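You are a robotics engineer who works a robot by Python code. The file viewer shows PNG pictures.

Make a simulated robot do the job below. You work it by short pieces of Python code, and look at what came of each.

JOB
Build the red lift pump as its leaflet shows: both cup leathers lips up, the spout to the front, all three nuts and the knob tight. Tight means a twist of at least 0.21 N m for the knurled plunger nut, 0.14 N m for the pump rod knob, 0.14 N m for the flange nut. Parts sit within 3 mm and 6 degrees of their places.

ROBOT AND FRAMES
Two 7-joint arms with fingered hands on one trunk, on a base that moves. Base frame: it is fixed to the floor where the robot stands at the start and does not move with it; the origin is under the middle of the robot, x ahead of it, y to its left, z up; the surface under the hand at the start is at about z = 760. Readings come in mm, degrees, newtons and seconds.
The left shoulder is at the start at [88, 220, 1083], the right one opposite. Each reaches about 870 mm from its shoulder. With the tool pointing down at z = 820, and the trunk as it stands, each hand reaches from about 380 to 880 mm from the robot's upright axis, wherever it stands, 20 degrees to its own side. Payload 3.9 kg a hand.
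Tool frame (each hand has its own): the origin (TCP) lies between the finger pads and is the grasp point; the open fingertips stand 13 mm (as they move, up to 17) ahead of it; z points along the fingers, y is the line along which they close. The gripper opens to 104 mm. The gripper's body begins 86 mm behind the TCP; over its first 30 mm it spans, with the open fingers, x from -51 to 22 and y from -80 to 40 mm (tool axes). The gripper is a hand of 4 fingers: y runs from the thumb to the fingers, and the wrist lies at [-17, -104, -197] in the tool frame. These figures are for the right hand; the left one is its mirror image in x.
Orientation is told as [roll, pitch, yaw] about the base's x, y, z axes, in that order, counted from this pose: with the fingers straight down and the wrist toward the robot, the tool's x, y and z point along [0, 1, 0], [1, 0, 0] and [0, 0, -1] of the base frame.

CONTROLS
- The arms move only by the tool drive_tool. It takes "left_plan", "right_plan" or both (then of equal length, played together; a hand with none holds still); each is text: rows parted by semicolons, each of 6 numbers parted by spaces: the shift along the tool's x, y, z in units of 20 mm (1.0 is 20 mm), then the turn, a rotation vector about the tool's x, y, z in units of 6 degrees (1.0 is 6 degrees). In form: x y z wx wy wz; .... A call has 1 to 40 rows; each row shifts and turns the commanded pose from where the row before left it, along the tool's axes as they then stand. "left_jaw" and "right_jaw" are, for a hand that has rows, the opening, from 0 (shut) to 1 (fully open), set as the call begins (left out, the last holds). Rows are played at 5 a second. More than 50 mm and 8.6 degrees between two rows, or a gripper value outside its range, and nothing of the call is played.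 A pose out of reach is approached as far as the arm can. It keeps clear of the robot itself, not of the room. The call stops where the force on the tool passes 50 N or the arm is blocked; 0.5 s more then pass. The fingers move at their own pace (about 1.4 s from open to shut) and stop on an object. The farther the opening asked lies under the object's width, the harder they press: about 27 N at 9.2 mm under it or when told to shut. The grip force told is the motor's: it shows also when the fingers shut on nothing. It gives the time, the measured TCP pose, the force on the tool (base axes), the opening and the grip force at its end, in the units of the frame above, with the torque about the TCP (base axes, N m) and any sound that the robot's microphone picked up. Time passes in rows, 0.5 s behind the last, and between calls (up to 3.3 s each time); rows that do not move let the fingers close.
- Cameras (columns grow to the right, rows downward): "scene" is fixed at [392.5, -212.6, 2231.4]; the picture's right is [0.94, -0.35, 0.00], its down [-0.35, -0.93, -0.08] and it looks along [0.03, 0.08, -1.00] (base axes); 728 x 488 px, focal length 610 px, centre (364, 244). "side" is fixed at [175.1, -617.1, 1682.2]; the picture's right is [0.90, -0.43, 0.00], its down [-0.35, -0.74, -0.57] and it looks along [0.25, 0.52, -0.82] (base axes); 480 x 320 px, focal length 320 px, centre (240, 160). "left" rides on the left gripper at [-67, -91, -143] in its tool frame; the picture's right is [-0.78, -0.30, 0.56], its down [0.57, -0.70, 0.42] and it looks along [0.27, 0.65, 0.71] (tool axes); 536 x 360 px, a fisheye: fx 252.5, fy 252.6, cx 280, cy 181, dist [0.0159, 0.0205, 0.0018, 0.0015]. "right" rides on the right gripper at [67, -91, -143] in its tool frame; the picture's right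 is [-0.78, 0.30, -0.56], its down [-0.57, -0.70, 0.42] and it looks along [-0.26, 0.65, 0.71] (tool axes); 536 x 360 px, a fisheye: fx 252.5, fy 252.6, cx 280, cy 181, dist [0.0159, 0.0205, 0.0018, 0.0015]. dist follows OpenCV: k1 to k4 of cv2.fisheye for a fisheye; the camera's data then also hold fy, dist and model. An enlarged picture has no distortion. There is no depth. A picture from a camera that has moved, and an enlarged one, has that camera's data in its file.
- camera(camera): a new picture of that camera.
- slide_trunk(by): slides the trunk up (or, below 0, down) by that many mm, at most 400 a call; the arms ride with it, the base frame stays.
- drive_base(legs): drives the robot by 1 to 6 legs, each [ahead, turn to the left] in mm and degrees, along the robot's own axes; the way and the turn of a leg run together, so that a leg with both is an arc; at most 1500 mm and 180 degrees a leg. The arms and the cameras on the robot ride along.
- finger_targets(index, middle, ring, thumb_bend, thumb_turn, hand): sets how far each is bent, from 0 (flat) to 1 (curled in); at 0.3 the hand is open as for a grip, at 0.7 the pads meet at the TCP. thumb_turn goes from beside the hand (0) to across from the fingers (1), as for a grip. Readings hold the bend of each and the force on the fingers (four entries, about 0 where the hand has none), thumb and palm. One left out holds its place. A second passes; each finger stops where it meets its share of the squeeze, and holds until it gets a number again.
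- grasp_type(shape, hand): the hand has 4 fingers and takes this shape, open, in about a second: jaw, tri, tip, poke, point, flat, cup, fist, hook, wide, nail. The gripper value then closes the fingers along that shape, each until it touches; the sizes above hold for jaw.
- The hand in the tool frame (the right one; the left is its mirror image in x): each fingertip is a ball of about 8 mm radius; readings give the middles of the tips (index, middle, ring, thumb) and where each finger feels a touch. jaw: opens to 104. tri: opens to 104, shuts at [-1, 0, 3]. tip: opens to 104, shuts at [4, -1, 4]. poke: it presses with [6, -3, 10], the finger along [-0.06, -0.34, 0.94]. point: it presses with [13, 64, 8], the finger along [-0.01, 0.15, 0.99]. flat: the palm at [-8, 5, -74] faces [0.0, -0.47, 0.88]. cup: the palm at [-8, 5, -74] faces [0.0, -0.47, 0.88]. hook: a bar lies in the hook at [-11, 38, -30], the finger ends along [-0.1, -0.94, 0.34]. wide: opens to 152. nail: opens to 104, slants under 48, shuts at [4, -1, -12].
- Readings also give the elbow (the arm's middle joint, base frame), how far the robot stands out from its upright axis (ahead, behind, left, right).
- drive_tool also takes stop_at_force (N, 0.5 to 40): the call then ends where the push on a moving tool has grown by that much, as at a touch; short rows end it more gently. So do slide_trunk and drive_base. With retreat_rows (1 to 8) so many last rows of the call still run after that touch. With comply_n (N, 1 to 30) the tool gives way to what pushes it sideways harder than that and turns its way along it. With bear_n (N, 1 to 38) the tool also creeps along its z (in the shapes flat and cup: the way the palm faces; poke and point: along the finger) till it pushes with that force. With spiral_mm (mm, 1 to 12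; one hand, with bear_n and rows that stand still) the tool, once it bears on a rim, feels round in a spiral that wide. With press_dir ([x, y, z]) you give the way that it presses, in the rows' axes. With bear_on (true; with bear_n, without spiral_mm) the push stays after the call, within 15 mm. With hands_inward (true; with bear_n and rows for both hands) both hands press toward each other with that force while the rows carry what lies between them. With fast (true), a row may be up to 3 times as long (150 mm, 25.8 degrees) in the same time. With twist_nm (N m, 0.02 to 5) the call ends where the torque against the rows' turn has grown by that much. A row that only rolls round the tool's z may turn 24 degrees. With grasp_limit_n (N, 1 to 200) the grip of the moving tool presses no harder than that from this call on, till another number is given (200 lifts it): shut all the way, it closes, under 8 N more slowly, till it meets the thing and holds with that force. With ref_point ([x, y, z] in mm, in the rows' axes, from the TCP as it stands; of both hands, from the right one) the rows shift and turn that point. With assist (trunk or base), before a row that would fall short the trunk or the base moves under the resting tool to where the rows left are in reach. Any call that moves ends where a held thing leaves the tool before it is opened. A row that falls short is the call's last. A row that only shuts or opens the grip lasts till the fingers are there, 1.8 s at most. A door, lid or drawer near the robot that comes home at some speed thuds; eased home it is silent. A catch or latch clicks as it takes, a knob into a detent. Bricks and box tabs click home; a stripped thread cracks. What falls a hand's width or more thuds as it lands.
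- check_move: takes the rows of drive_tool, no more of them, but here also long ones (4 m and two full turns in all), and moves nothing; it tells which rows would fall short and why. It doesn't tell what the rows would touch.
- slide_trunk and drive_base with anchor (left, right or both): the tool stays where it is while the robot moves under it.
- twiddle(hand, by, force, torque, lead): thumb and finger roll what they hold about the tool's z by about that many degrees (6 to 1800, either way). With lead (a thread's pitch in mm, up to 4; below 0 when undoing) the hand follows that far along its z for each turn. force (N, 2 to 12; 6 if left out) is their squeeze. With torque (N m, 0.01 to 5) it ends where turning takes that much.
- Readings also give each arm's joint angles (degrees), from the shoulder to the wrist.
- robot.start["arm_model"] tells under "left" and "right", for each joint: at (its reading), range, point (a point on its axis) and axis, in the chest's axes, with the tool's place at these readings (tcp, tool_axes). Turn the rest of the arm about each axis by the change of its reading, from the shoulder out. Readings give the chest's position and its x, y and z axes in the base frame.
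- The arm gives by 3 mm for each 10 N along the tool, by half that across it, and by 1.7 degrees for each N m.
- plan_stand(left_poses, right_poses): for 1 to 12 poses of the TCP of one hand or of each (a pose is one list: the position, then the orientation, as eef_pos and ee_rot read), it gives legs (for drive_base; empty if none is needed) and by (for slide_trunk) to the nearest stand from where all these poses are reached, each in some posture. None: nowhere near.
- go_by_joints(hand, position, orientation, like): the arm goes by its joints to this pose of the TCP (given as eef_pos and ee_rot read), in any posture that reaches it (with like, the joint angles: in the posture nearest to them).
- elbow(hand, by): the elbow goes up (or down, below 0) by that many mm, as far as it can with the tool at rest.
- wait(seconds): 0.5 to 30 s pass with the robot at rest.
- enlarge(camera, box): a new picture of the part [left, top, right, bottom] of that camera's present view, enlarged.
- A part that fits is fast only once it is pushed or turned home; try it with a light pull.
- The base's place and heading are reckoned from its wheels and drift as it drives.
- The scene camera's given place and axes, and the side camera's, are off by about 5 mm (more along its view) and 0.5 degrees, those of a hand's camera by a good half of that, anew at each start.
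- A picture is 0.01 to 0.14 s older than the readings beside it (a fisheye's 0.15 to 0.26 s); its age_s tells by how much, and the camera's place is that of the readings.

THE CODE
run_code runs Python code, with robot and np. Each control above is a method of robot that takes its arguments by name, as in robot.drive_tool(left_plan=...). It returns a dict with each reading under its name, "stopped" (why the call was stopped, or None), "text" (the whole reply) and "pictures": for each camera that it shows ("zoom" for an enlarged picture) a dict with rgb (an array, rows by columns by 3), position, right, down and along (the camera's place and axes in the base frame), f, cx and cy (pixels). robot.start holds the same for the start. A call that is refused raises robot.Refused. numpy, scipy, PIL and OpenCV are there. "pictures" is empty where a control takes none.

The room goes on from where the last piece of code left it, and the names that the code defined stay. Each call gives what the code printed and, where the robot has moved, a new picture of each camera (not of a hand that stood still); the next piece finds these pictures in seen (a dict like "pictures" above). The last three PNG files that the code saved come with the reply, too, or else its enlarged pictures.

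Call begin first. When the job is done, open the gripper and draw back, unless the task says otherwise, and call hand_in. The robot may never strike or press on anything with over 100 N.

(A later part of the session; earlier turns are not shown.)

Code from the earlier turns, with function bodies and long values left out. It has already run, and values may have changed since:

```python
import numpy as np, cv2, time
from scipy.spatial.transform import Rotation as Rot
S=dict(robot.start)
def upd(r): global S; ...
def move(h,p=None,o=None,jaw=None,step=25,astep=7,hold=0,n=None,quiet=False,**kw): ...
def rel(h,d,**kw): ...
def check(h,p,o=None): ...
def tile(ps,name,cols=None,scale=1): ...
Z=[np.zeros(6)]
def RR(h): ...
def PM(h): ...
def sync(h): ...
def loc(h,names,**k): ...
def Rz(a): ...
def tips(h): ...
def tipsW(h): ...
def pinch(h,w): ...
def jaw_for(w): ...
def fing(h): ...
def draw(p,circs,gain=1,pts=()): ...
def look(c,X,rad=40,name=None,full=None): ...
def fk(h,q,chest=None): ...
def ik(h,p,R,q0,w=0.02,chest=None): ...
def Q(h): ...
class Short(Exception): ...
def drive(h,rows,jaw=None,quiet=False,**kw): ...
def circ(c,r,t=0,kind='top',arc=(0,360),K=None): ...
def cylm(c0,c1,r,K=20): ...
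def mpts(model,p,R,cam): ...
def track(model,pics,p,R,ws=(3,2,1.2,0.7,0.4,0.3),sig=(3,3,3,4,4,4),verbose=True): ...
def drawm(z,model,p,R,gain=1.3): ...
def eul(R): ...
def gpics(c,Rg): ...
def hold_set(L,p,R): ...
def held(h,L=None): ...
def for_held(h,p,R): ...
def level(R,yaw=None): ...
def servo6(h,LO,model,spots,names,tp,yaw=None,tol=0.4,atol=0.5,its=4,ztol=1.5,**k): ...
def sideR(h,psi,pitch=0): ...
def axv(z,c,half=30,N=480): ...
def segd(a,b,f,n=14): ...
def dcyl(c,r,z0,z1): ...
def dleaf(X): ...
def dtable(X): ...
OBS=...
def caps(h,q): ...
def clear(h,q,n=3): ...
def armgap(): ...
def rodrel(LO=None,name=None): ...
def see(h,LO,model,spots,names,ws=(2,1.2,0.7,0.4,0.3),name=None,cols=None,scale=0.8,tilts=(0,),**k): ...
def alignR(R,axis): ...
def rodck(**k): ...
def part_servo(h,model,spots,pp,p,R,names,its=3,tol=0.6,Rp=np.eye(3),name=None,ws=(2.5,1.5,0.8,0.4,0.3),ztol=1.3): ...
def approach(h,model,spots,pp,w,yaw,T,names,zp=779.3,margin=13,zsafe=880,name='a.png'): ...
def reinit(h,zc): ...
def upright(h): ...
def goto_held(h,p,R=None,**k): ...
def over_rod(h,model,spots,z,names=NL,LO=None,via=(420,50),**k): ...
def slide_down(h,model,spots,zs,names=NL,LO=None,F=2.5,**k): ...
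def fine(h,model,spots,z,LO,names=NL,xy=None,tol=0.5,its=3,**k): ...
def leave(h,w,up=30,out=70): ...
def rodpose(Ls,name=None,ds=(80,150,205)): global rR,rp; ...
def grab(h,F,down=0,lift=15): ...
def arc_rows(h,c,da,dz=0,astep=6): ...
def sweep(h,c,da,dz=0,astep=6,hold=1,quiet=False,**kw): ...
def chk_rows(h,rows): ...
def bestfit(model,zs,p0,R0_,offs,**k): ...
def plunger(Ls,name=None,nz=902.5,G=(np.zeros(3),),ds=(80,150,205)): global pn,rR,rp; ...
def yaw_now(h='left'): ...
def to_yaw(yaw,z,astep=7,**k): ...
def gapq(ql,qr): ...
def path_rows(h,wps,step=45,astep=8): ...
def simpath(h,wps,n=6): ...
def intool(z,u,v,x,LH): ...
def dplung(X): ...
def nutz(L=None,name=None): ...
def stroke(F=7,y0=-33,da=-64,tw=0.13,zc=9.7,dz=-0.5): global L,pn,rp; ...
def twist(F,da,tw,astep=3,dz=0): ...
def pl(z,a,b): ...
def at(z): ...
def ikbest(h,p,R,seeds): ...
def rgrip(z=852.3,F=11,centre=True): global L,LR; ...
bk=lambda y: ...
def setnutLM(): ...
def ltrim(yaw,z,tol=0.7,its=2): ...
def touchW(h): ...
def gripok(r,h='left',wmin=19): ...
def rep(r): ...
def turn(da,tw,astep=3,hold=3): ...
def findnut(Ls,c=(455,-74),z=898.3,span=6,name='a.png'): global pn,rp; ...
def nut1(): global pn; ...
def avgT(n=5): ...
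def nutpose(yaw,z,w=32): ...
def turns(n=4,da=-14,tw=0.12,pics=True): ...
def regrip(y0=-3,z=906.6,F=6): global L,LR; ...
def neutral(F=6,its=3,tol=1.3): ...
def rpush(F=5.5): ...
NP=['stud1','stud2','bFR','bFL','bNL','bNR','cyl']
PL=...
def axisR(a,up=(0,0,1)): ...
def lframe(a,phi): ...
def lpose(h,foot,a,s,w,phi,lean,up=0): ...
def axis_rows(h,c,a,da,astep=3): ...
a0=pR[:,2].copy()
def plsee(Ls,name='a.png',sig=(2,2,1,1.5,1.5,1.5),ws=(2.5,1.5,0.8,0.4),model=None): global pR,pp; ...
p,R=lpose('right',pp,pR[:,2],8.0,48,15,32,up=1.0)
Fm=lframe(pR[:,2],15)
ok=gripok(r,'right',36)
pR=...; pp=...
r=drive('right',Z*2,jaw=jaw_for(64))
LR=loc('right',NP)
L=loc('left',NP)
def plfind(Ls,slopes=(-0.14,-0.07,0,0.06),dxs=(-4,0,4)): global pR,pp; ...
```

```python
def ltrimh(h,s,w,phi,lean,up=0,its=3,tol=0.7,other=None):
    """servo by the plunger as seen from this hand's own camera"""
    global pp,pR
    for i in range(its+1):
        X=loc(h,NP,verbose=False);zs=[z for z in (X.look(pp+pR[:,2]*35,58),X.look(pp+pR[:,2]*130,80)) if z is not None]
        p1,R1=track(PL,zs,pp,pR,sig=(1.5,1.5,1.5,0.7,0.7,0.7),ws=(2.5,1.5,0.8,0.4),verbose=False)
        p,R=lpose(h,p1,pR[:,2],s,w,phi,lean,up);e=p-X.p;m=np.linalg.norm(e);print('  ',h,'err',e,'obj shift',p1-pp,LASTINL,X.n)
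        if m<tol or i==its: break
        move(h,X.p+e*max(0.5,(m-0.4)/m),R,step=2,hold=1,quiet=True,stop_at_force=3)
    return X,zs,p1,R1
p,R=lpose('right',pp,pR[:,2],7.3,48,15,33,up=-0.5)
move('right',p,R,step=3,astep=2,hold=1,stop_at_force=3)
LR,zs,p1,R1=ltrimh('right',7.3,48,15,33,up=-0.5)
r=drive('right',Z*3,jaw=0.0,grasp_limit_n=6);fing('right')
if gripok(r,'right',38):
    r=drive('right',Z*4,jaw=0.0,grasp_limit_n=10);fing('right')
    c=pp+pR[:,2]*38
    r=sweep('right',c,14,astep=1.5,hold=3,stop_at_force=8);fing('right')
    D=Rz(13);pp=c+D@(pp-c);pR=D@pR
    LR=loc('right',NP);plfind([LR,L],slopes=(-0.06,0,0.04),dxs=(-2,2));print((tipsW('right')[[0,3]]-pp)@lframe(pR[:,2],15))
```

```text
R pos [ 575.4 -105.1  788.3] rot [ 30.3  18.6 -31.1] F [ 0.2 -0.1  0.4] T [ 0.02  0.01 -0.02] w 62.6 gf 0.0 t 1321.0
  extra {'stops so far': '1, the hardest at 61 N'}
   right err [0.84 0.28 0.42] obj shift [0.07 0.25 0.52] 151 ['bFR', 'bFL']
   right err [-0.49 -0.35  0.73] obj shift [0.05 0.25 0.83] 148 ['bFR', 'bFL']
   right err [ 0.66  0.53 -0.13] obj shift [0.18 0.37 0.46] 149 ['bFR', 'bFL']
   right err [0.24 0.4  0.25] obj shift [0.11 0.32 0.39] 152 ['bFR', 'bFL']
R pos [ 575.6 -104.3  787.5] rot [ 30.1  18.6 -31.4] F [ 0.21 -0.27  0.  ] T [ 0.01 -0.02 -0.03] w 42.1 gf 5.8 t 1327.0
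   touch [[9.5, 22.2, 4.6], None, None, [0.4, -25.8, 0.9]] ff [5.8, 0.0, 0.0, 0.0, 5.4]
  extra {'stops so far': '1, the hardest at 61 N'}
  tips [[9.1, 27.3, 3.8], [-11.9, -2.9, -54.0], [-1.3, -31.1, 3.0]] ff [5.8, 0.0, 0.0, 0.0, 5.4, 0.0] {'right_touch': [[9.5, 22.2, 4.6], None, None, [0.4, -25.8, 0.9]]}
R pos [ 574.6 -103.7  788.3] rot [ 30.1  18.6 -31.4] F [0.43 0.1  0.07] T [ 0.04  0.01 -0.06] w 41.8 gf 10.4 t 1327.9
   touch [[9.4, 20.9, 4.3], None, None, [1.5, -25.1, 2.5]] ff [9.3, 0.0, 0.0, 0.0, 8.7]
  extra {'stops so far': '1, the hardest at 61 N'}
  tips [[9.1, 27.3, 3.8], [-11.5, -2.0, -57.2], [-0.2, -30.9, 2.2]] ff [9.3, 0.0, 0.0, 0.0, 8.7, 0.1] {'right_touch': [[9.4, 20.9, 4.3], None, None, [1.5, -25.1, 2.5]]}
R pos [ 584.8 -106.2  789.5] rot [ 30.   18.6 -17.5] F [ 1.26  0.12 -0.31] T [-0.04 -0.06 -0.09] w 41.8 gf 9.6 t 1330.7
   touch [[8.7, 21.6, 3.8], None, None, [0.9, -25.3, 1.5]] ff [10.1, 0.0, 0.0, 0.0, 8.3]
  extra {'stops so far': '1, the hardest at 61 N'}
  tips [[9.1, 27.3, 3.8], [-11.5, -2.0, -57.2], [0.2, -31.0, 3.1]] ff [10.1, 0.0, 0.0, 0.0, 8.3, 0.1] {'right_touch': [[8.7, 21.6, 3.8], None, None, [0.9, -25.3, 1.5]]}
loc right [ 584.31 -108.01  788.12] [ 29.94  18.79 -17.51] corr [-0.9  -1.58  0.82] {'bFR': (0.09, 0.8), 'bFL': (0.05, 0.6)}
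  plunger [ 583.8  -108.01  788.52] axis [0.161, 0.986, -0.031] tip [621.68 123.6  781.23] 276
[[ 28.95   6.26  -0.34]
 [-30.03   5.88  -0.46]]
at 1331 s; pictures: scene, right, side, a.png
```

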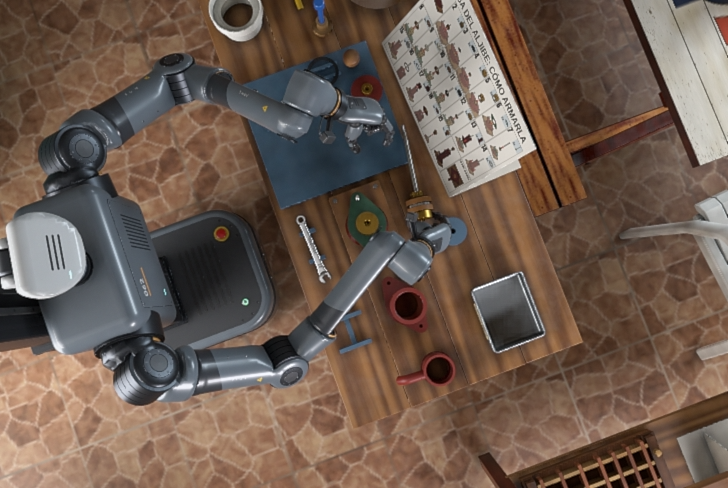

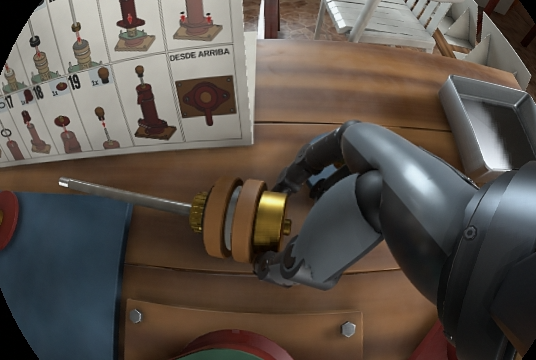

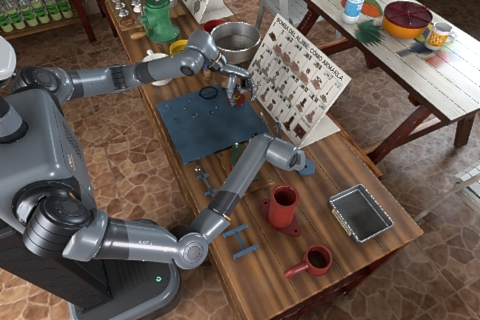

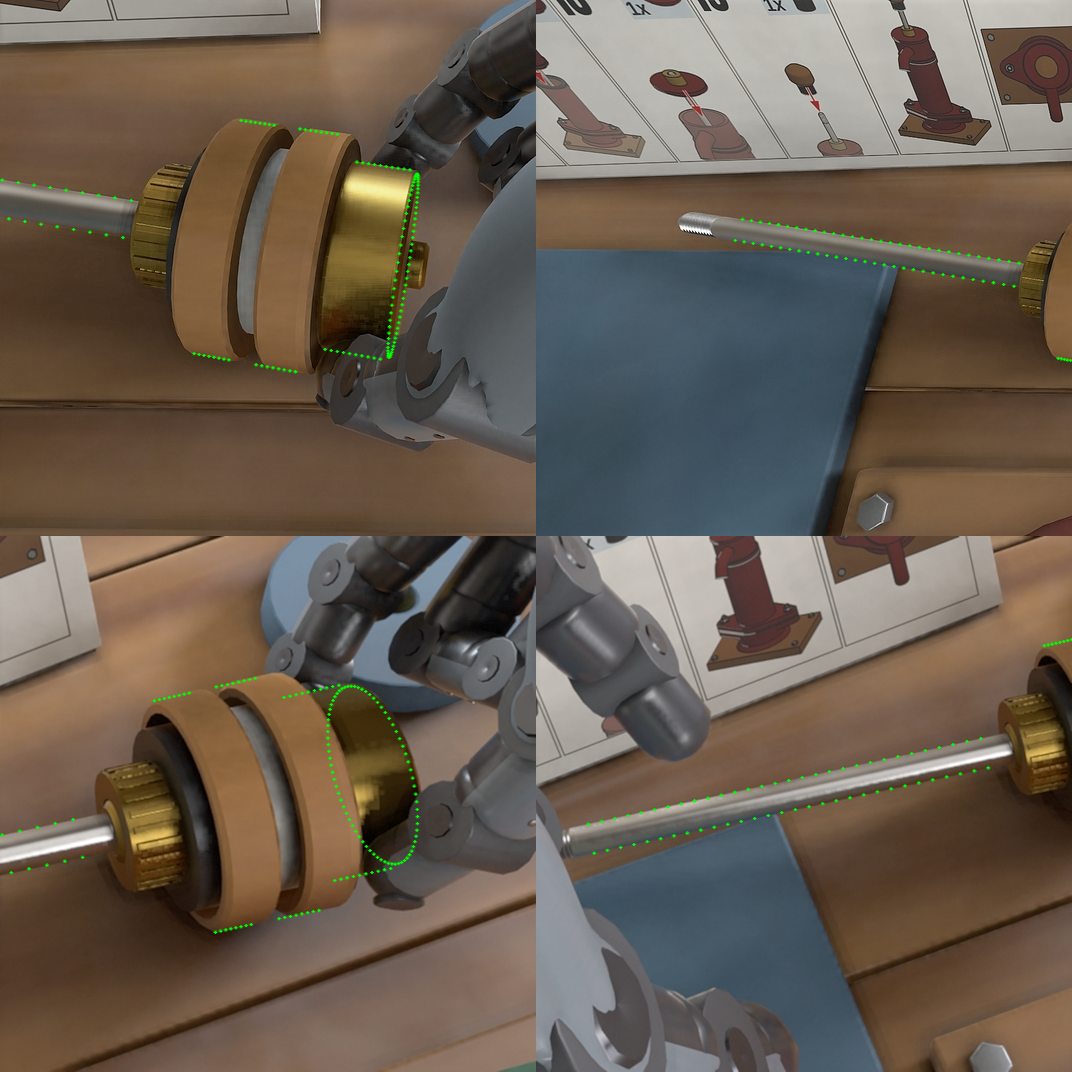

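```python
OBS['pump']=dcyl((455,-74),30,760,845);OBS['s1']=dcyl((455,-10),14,760,837);OBS['s2']=dcyl((455,-138),14,760,837);OBS['flange']=dcyl((455,-74),80,760,815)
a=pR[:,2]
for ph in (10,5,0,-10,-20,-30,-40):
    p,R=lpose('left',pp,a,62.5,32,ph,16);q,e=ik('left',p,R,Q('left'));print(ph,round(e),clear('left',q,1),gapq(q,Q('right')))
p,R=lpose('left',pp,a,66,32,-6,16,up=45)
move('left',p+a*30,R,step=10,astep=4,hold=1,stop_at_force=4,jaw=jaw_for(44),quiet=True);print(armgap())
move('left',p,R,step=6,hold=1,stop_at_force=3,quiet=True);print(armgap())
L=loc('left',NP);plsee([LR,L],None)
p,R=lpose('left',pp,pR[:,2],65,32,-6,16,up=0)
move('left',p,R,step=4,hold=1,stop_at_force=2.5);print(armgap())
L,zs,p1,R1=ltrimh('left',64,32,-6,16,up=0,its=2)
T=tipsW('left');print((T[[0,3]]-p1)@lframe(pR[:,2],-6))
cn=pp+pR[:,2]*60
tile([LR.look(cn,45),L.look(cn,45),look('scene',cn,60),look('side',cn,60)],'a.png',2)
```

```text
10 0 [(36, 'palm', 'leaflet')] (-7, 'cam', 'cam')
5 0 [(43, 'palm', 'leaflet')] (0, 'cam', 'cam')
0 0 [(46, 'neck', 's1')] (11, 'cam', 'cam')
-10 0 [(23, 'neck', 's1')] (37, 'cam', 'cam')
-20 0 [(1, 'neck', 's1')] (62, 'cam', 'neck')
-30 0 [(-21, 'neck', 's1')] (76, 'cam', 'neck')
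-40 0 [(-31, 'neck', 's1')] (93, 'cam', 'neck')
[(48, 'cam', 'cam'), (88, 'neck', 'cam')]
[(27, 'cam', 'cam'), (60, 'neck', 'cam')]
loc left [590.69 -34.21 833.12] [-18.87  -4.13   2.53] corr [-0.44 -0.39 -0.53] {'stud2': (0.04, 0.9), 'bFR': (0.06, 0.6)}
  plunger [ 584.03 -107.53  789.11] axis [0.147, 0.989, -0.021] tip [618.57 124.67 784.26] 188
L pos [594.  -38.5 789.8] rot [-18.7  -3.6   3.4] F [ 0.   0.  -0.6] T [-0.03  0.    0.01] w 44.9 gf 0.0 t 1342.5
  extra {'stops so far': '1, the hardest at 61 N'}
[(23, 'cam', 'cam'), (46, 'cam', 'neck')]
   left err [-0.7  -0.75 -0.01] obj shift [-0.22  0.68  0.86] 69 ['bFR']
   left err [-0.2  -0.39  0.8 ] obj shift [-0.4  -0.14  0.2 ] 72 ['bFR']
   left err [-0.31 -0.97  0.43] obj shift [-0.59 -0.24  1.11] 84 ['bFR']
[[ 30.36  66.57  -0.49]
 [-29.58  63.39  -0.52]]
at 1345 s; pictures: scene, left, side, a.png
```

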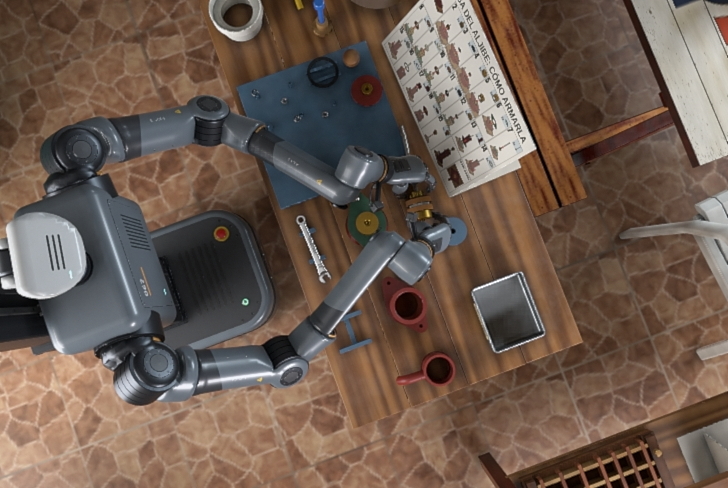

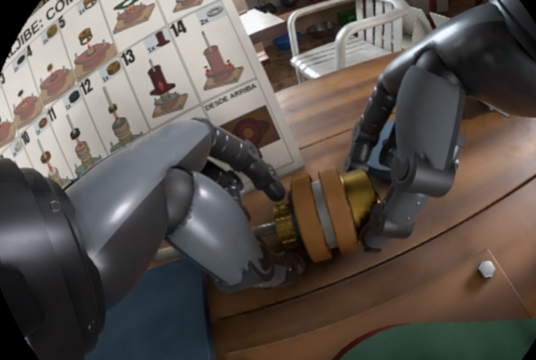

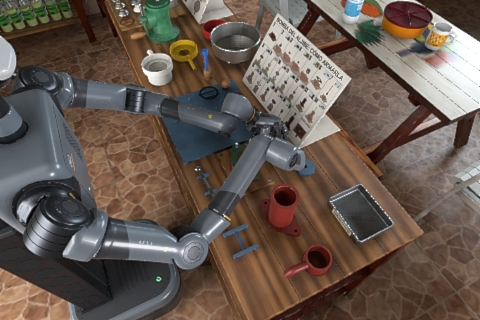

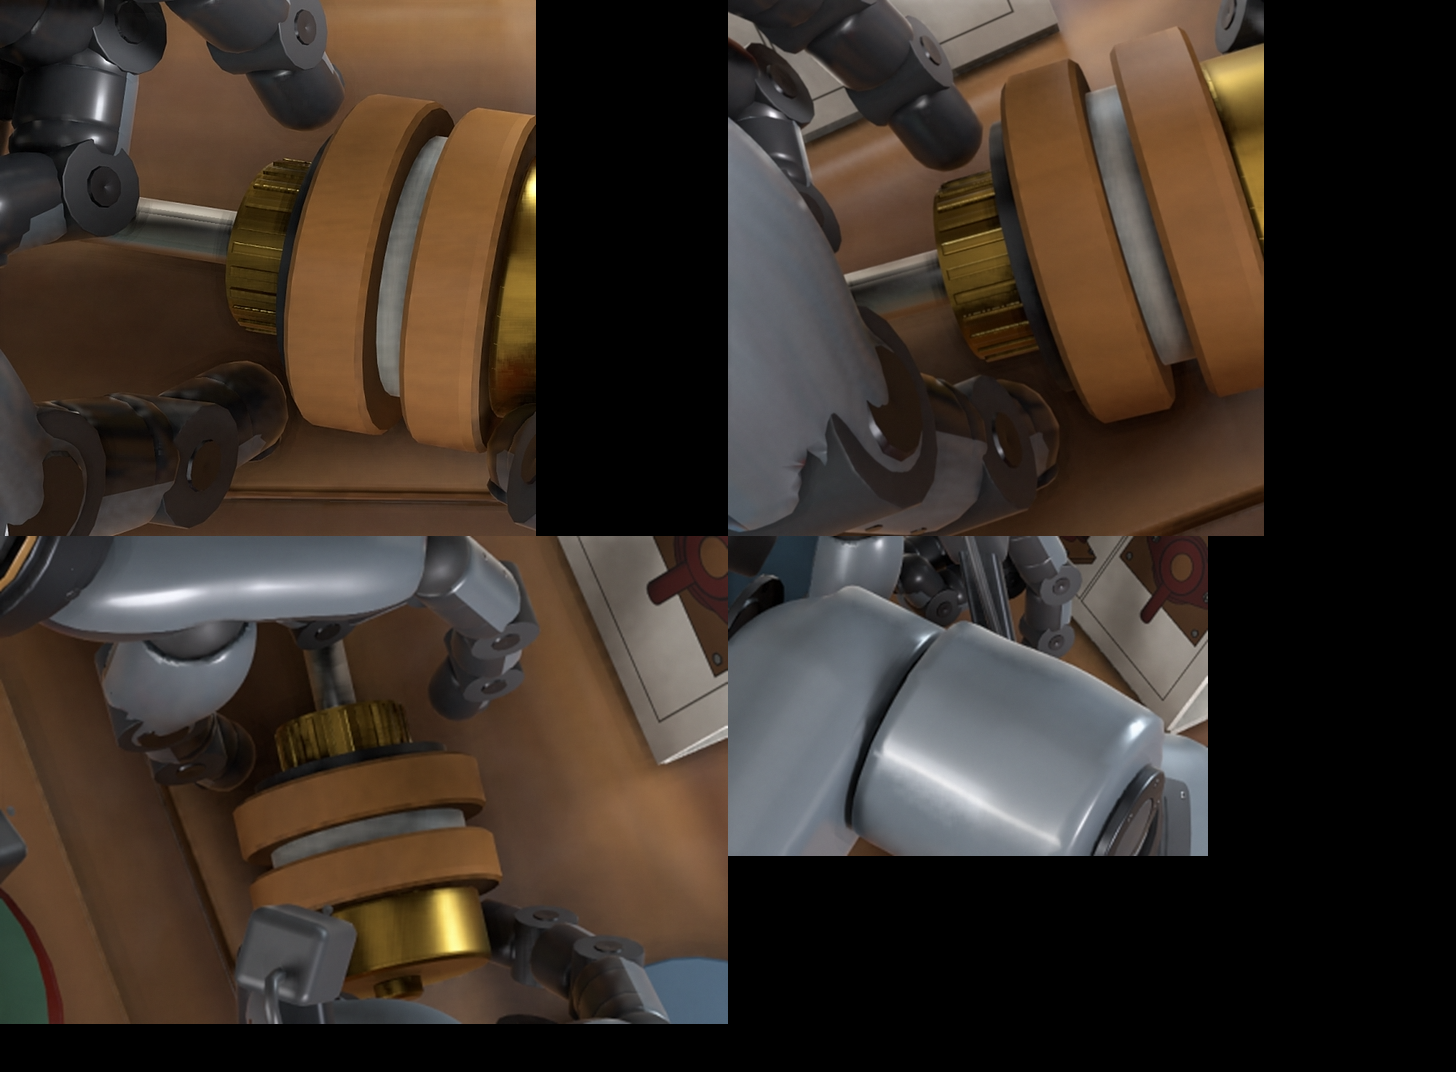

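```python
a=pR[:,2];Fl=lframe(a,-6)
rel('left',-a*2.6,step=1,hold=1,quiet=True,stop_at_force=3)
def lrep(r):
    Fl=lframe(a,0);T=tips('left');t=S['left_touch']
    Ta=np.array(r['left_torque'])@a+np.cross((PM('left')-pp)/1000,r['left_contact_force'])@a
    Tr=np.array(r['right_torque'])@a+np.cross((PM('right')-pp)/1000,r['right_contact_force'])@a
    print('  F(u,a,n)',np.round(np.array(r['left_contact_force'])@Fl,1),'Ta %.2f'%Ta,'ff',r['left_finger forces'][0],r['left_finger forces'][4],'gf',r['left_finger_force'],'w',r['left_gripper_width'],'tips',T[0].tolist(),T[3].tolist(),'| R Ta %.2f'%Tr,r['right_finger forces'][0],r['right_finger forces'][4],r['right_gripper_width'],r['stopped'] or '')
    return Ta
ims=[]
for F in (4,6,7.5,9,11):
    r=drive('left',Z*4,jaw=0.0,grasp_limit_n=F,quiet=True);lrep(r)
    r=upd(robot.wait(seconds=0.5));ims+=[LR.look(cn,30)]
    if not gripok(r,wmin=19): break
r=drive('left',Z*1,jaw=jaw_for(S['left_gripper_width']+4),quiet=True) if not gripok(r,wmin=19) else r;lrep(r)
tile(ims,'a.png',3,0.9)
```

```text
F(u,a,n) [-1.2 -0.6  0.1] Ta 0.01 ff 2.8 3.5 gf 3.6 w 28.1 tips [-9.3, 20.1, 4.6] [-0.6, -21.8, 3.1] | R Ta -0.02 10.3 8.9 41.8 
  F(u,a,n) [ 0.6 -0.2 -0.1] Ta 0.03 ff 4.7 5.2 gf 6.3 w 26.0 tips [-9.3, 20.1, 4.6] [-0.1, -20.4, 3.1] | R Ta -0.02 10.2 9.1 41.8 
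  F(u,a,n) [-1.7 -0.2  0.3] Ta 0.04 ff 6.6 6.9 gf 7.5 w 26.7 tips [-9.0, 18.8, 3.8] [-0.1, -20.4, 3.1] | R Ta -0.04 10.0 9.1 41.8 
  F(u,a,n) [-0.2  0.3 -0.5] Ta -0.01 ff 8.3 8.6 gf 8.6 w 25.6 tips [-7.7, 19.6, 4.0] [-0.1, -20.4, 3.1] | R Ta -0.00 10.0 9.2 41.8 
  F(u,a,n) [0.3 0.3 0.7] Ta 0.02 ff 9.5 9.7 gf 11.5 w 24.9 tips [-7.7, 19.6, 4.0] [-0.1, -20.4, 3.1] | R Ta 0.01 10.0 9.1 41.8 
  F(u,a,n) [ 0.7 -0.5 -0.1] Ta 0.02 ff 9.5 9.7 gf 11.1 w 24.9 tips [-7.7, 19.6, 4.0] [-0.1, -20.4, 3.1] | R Ta 0.02 10.0 9.0 41.8
at 1354 s; pictures: scene, left, side, a.png
```

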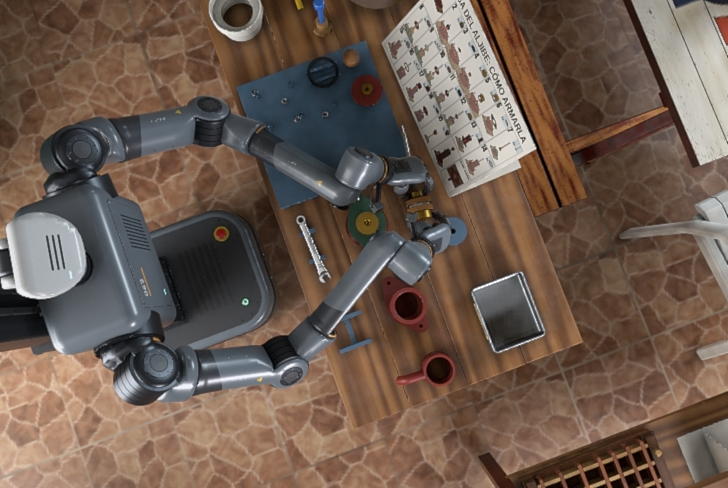

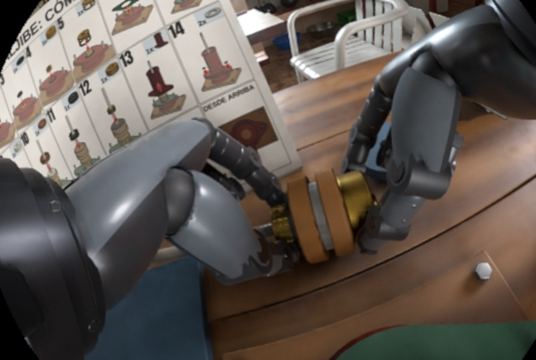

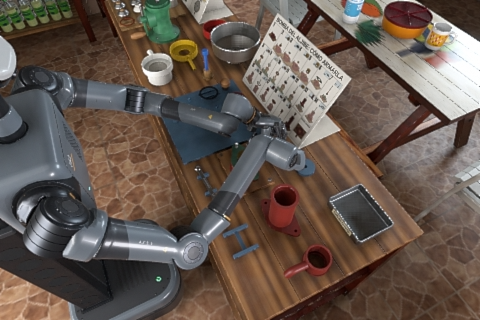

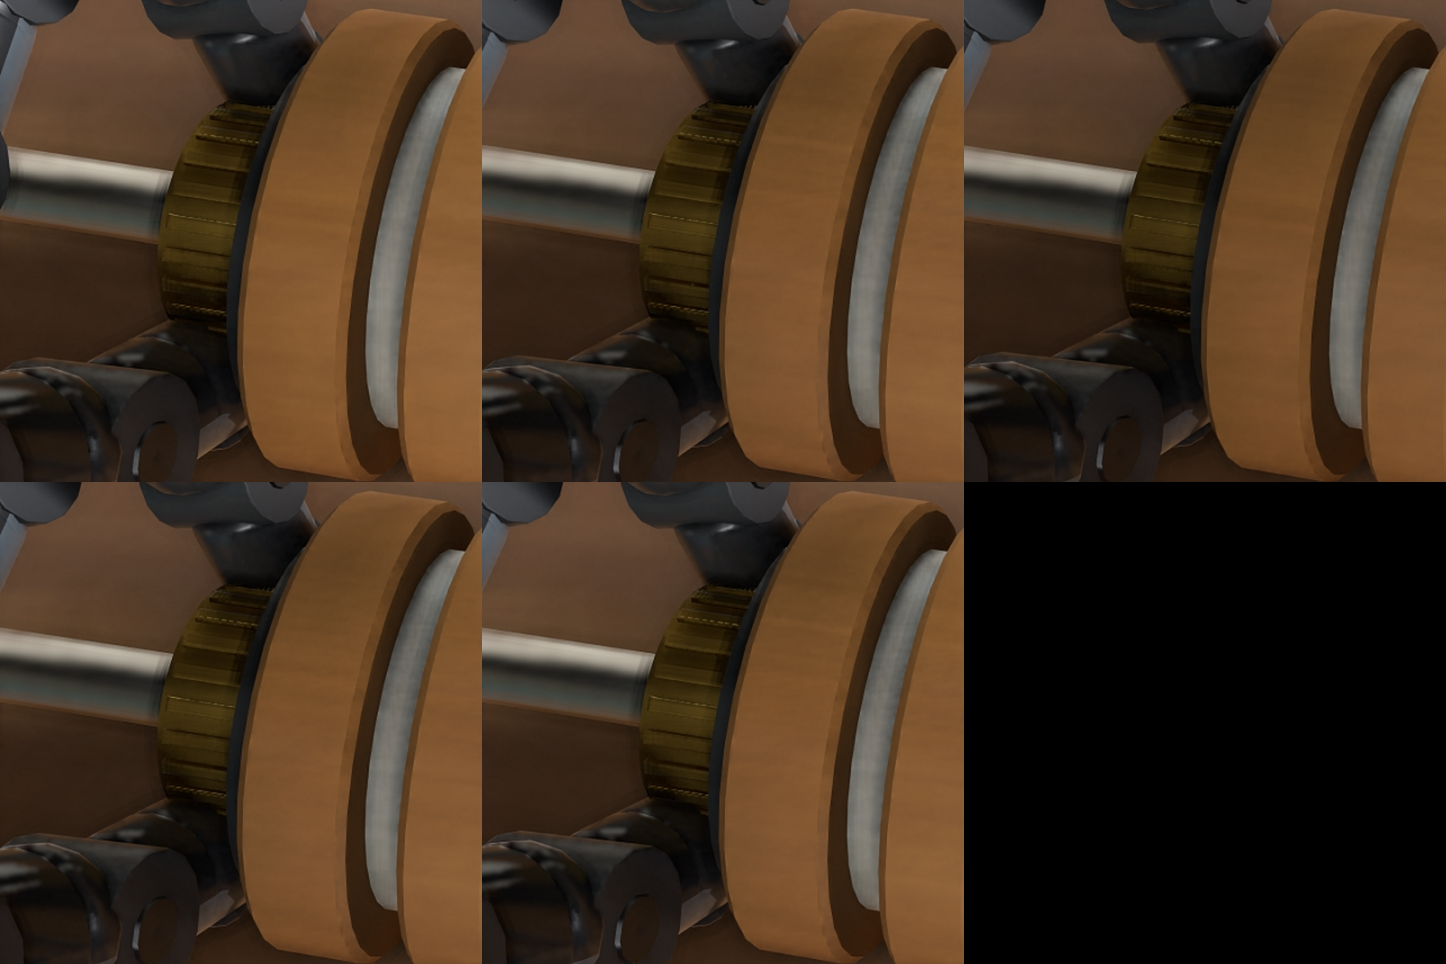

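```python
print(chk_rows('right',axis_rows('right',pp,a,40,8)).split('\n')[0])
def tw(h,da):
    r=drive(h,axis_rows(h,pp,a,da,1.5)+Z*2,quiet=True,twist_nm=0.2);print(h[0],da,end='');return r,lrep(r)
ims=[]
for h,da in (('left',-5),('left',-5),('right',6),('right',6),('right',6),('right',6),('right',6)):
    r,Ta=tw(h,da)
    if r['stopped'] or not gripok(r,wmin=19) or not gripok(r,'right',30) or Ta>0.27 or np.linalg.norm(r['left_contact_force'])>8: break
upd(robot.wait(seconds=0.5));print(armgap(),clear('left',Q('left')))
L=loc('left',NP);tile([L.look(cn,60),look('scene',cn,60)],'a.png')
```

```text
right hand would fall short: row 4, 5 (row 4: the arm is stretched; short by 0.0 mm and 4.0 degrees; no clear posture reaches the last pose from here; it does with the base 100.0 mm ahead and 0.0 to the left; it does with the tool turned by [-4.0, -20.0, -22.0] degrees about the base axes; with assist the robot looks for a place from which the rows are in reach)
l -5  F(u,a,n) [-0.8 -0.6  0.4] Ta 0.08 ff 9.6 10.3 gf 11.4 w 24.9 tips [-7.7, 19.6, 4.0] [-0.1, -20.4, 3.1] | R Ta -0.02 10.2 9.1 41.8 
l -5  F(u,a,n) [-0.5  0.   0.6] Ta 0.05 ff 9.8 10.3 gf 10.9 w 24.9 tips [-7.7, 19.6, 4.0] [-0.1, -20.4, 3.1] | R Ta -0.04 10.0 9.2 41.8 
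r 6  F(u,a,n) [-0.3 -0.1 -0.1] Ta 0.08 ff 9.8 10.3 gf 11.4 w 24.4 tips [-7.7, 19.6, 4.0] [-0.1, -20.4, 3.1] | R Ta -0.12 10.2 9.0 41.9 
r 6  F(u,a,n) [-0.3  0.1  1.3] Ta 0.07 ff 10.6 10.2 gf 11.3 w 24.5 tips [-8.3, 20.0, 4.4] [-0.1, -20.4, 3.1] | R Ta -0.08 10.1 9.4 41.8 
r 6  F(u,a,n) [0.5 0.7 1.3] Ta 0.05 ff 11.0 9.8 gf 10.8 w 24.4 tips [-8.3, 20.0, 4.4] [0.2, -19.9, 3.2] | R Ta -0.14 10.0 9.8 41.8 
r 6  F(u,a,n) [0.9 0.  1.4] Ta 0.06 ff 11.2 10.1 gf 11.3 w 24.2 tips [-8.3, 20.0, 4.4] [0.2, -19.9, 3.2] | R Ta -0.15 10.4 9.8 41.8 
r 6  F(u,a,n) [1.9 0.9 0.5] Ta 0.08 ff 10.9 9.9 gf 11.1 w 25.4 tips [-8.3, 20.0, 4.4] [-0.4, -20.2, 2.4] | R Ta -0.03 9.5 10.1 41.8 
[(98, 'cam', 'neck'), (99, 'palm', 'cam')] [(10, 'neck', 's1'), (18, 'palm', 's1'), (25, 'neck', 'flange')]
loc left [593.06 -41.24 789.37] [-20.31 -13.83   3.74] corr [ 0.34  0.06 -0.08] {'bFR': (0.09, 0.7)}
at 1365 s; pictures: scene, right, left, side, a.png
```

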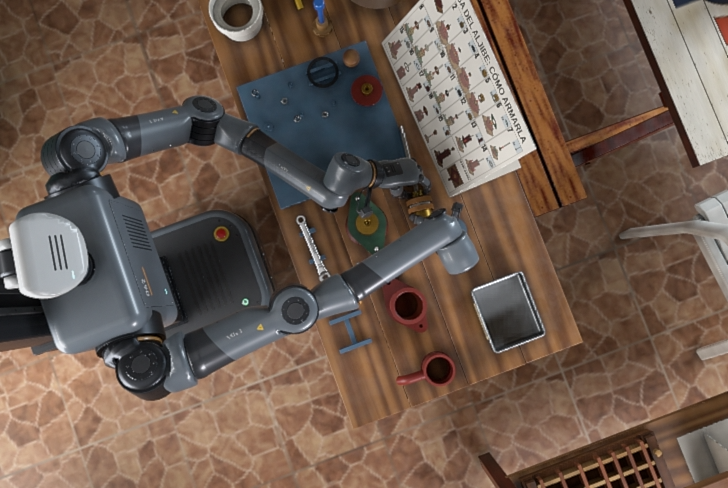

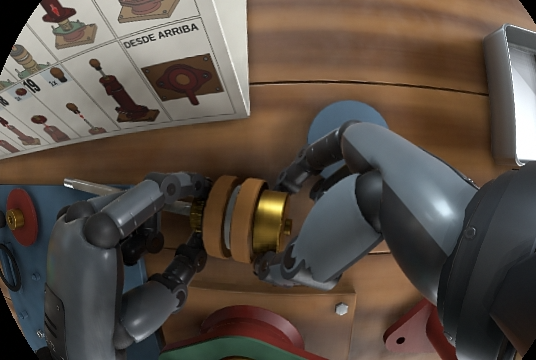

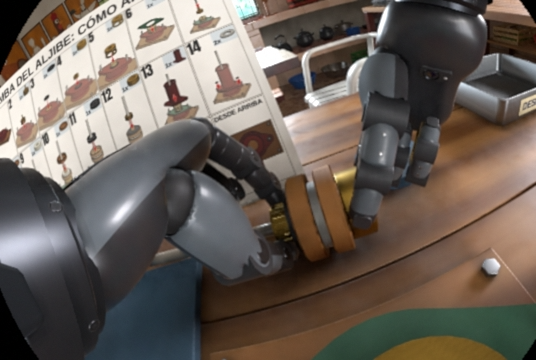

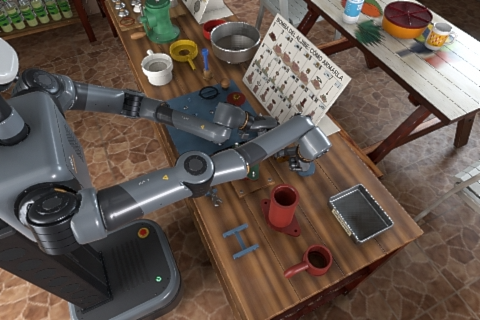

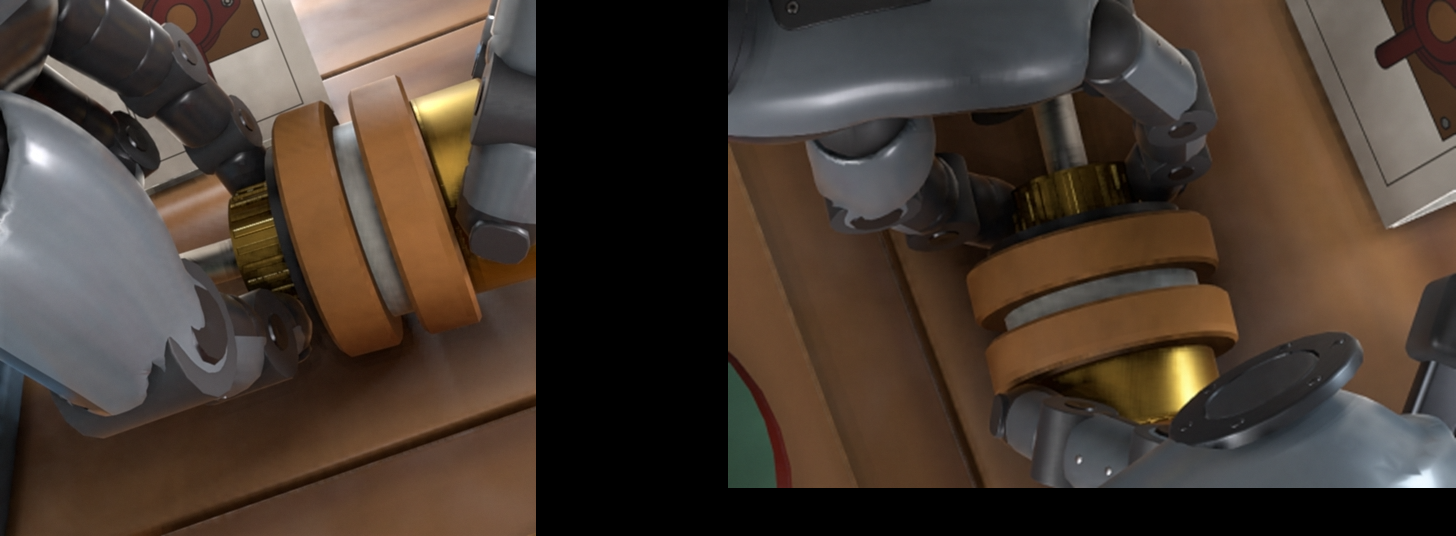

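```python
PH={'left':-16,'right':45}
def swing(h,to,astep=3,**k):
    r=drive(h,axis_rows(h,pp,a,to-PH[h],astep)+Z*k.pop('hold',2),quiet=True,**k)
    if not r['stopped']: PH[h]=to
    return r
def phi_now(h):
    R0_=lpose(h,pp,a,0,32 if h=='left' else 48,0,16 if h=='left' else 33)[1];return float(np.degrees(Rot.from_matrix(RR(h)@R0_.T).as_rotvec())@a)
def close2(h,F=10.5):
    r=drive(h,Z*3,jaw=0.0,grasp_limit_n=5,quiet=True)
    if not gripok(r,h,21 if h=='left' else 37): return r
    return drive(h,Z*4,jaw=0.0,grasp_limit_n=F,quiet=True)
def relpose(h):
    """pinch middle in the plunger's frame, by this hand's own camera"""
    X=loc(h,NP,verbose=False);zs=[z for z in (X.look(pp+a*35,58),X.look(pp+a*130,80)) if z is not None]
    p1,R1=track(PL,zs,pp,pR,sig=(1.5,1.5,1.5,1,1,1),ws=(2.5,1.5,0.8,0.4),verbose=False)
    c=X.p+X.R@pinch(h,32 if h=='left' else 48)[0];d=(c-p1)@lframe(R1[:,2],phi_now(h));print('  ',h,'pinch (u,s,n)',d,'inl',LASTINL,'axis',np.round(R1[:,2],3).tolist());return d
print(phi_now('left'),phi_now('right'));relpose('left');relpose('right')
drive('left',Z,jaw=jaw_for(42),quiet=True);r=swing('left',10,stop_at_force=4);print(armgap(),clear('left',Q('left'),1));relpose('left')
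r=close2('left');lrep(r)
ims=[]
if gripok(r,wmin=21):
    for to in (2,-7,-16):
        r=swing('left',to,astep=1.5,twist_nm=0.2);print('l',to,end='');Ta=lrep(r)
        if r['stopped'] or not gripok(r,wmin=19) or Ta>0.27: break
upd(robot.wait(seconds=0.5));tile([look('scene',cn,60)],'a.png')
```

```text
-16.037519382924685 43.65898748498643
   left pinch (u,s,n) [-1.16 62.89  0.34] inl 76 axis [0.121, 0.992, -0.028]
   right pinch (u,s,n) [ 0.88  5.03 -2.69] inl 100 axis [0.152, 0.988, 0.01]
[(59, 'cam', 'neck'), (61, 'cam', 'cam')] [(39, 'palm', 'leaflet')]
   left pinch (u,s,n) [-1.55 61.51 -0.38] inl 72 axis [0.131, 0.99, -0.046]
  F(u,a,n) [ 1.8 -1.  -0.2] Ta 0.06 ff 10.2 7.6 gf 10.8 w 26.1 tips [-9.0, 21.0, 4.2] [0.3, -20.0, 2.1] | R Ta -0.07 9.1 10.3 41.5 
l 2  F(u,a,n) [ 0.7 -1.8  0.5] Ta 0.13 ff 9.8 8.3 gf 10.5 w 25.7 tips [-9.4, 20.3, 5.0] [1.0, -20.5, 3.5] | R Ta -0.12 9.2 10.5 41.7 
l -7  F(u,a,n) [-1.5  2.7 18.4] Ta -0.01 ff 0.1 0.0 gf 0.1 w 10.3 tips [-8.0, 15.2, 4.9] [-0.1, -17.9, 4.4] | R Ta -0.02 10.9 9.1 41.7
at 1378 s; pictures: scene, left, side, a.png
```

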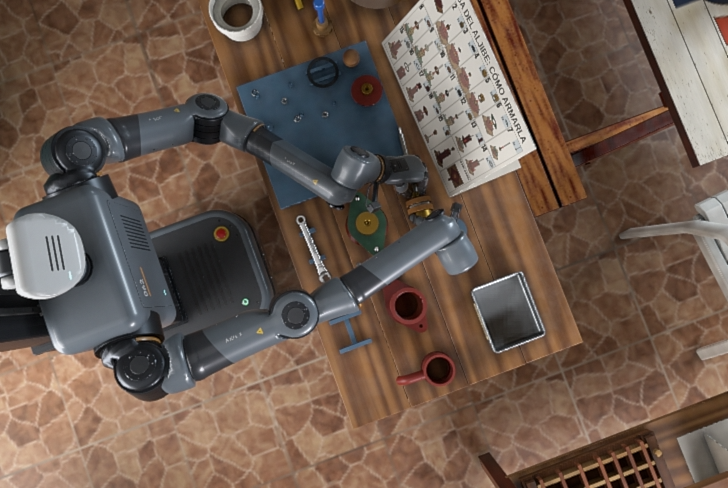

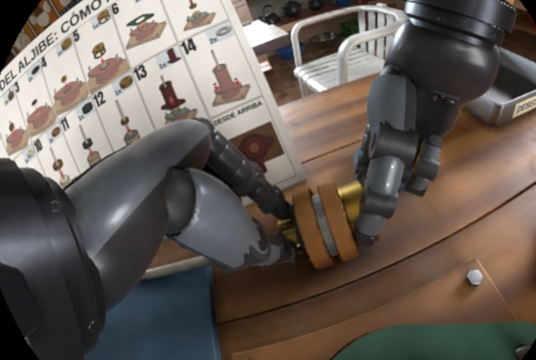

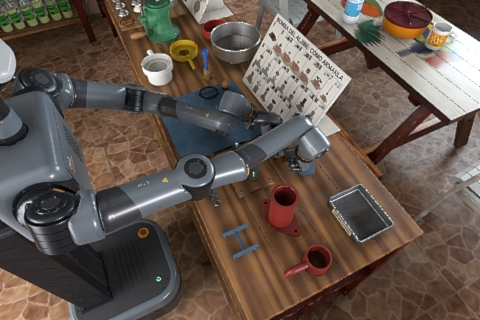

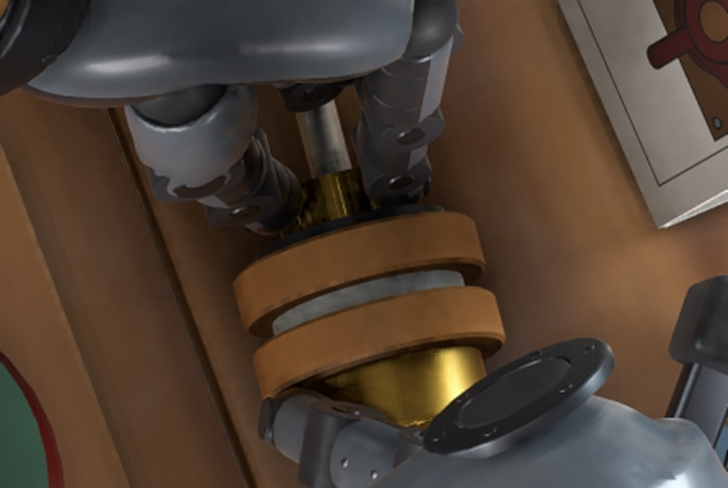

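```python
for i in range(3):
    r=upd(robot.wait(seconds=0.5));lrep(r);print('   ',PM('left'),r.get('left_touch'),r['left_bend'],PM('right'))
sync('left');d=relpose('left');L=loc('left',NP);LR=loc('right',NP)
T=tipsW('left');print((T[[0,3]]-pp)@lframe(a,-7))
ims=[draw(z,[(pp+a*66.8,15.5,a),(pp+a*54.8,15.5,a)]+[(T[i],7.5,T[i]-z['position']) for i in(0,3)],1.9) for z in (L.look(cn,32),LR.look(cn,32))]
tile(ims+[draw(look('scene',cn,40),[],1.8),draw(look('side',cn,40),[],1.6)],'a.png',2)
```

```text
F(u,a,n) [-1.5  4.2 21. ] Ta 0.10 ff 0.0 0.0 gf 10.7 w 0.1 tips [-8.3, 12.8, 6.6] [0.8, -16.2, 4.8] | R Ta -0.06 10.8 9.4 41.0 
    [589.9 -41.9 808.6] None [0.6, 0.98, 1.0, 0.7, 1.0] [ 581.6 -106.5  789.2]
  F(u,a,n) [-2.4  3.1 22.2] Ta 0.10 ff 0.1 0.0 gf 10.5 w 0.1 tips [-8.3, 12.8, 6.6] [0.8, -16.2, 4.8] | R Ta -0.10 11.2 9.0 41.3 
    [589.9 -41.2 807.6] None [0.61, 1.0, 1.0, 0.7, 1.0] [ 581.6 -106.5  789.3]
  F(u,a,n) [-2.6  4.  23.6] Ta 0.07 ff 0.0 0.0 gf 10.4 w 0.1 tips [-8.3, 12.8, 6.6] [1.3, -15.2, 5.2] | R Ta -0.09 11.7 8.6 41.3 
    [589.9 -41.1 807.8] None [0.61, 1.0, 1.0, 0.7, 1.0] [ 581.6 -106.5  789.4]
   left pinch (u,s,n) [-2.43 61.64 21.29] inl 45 axis [0.149, 0.988, -0.036]
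loc left [590.44 -40.17 807.68] [-19.25  -6.11   3.21] corr [-0.76  0.09 -0.24] {'bFR': (0.07, 0.7)}
loc right [ 582.69 -107.68  788.8 ] [ 23.83  46.73 -20.88] corr [ 1.31 -1.91 -0.59] {'bFR': (0.06, 0.7)}
[[ 13.36  60.06  16.2 ]
 [-15.26  63.74  14.39]]
at 1380 s; pictures: scene, side, a.png
```

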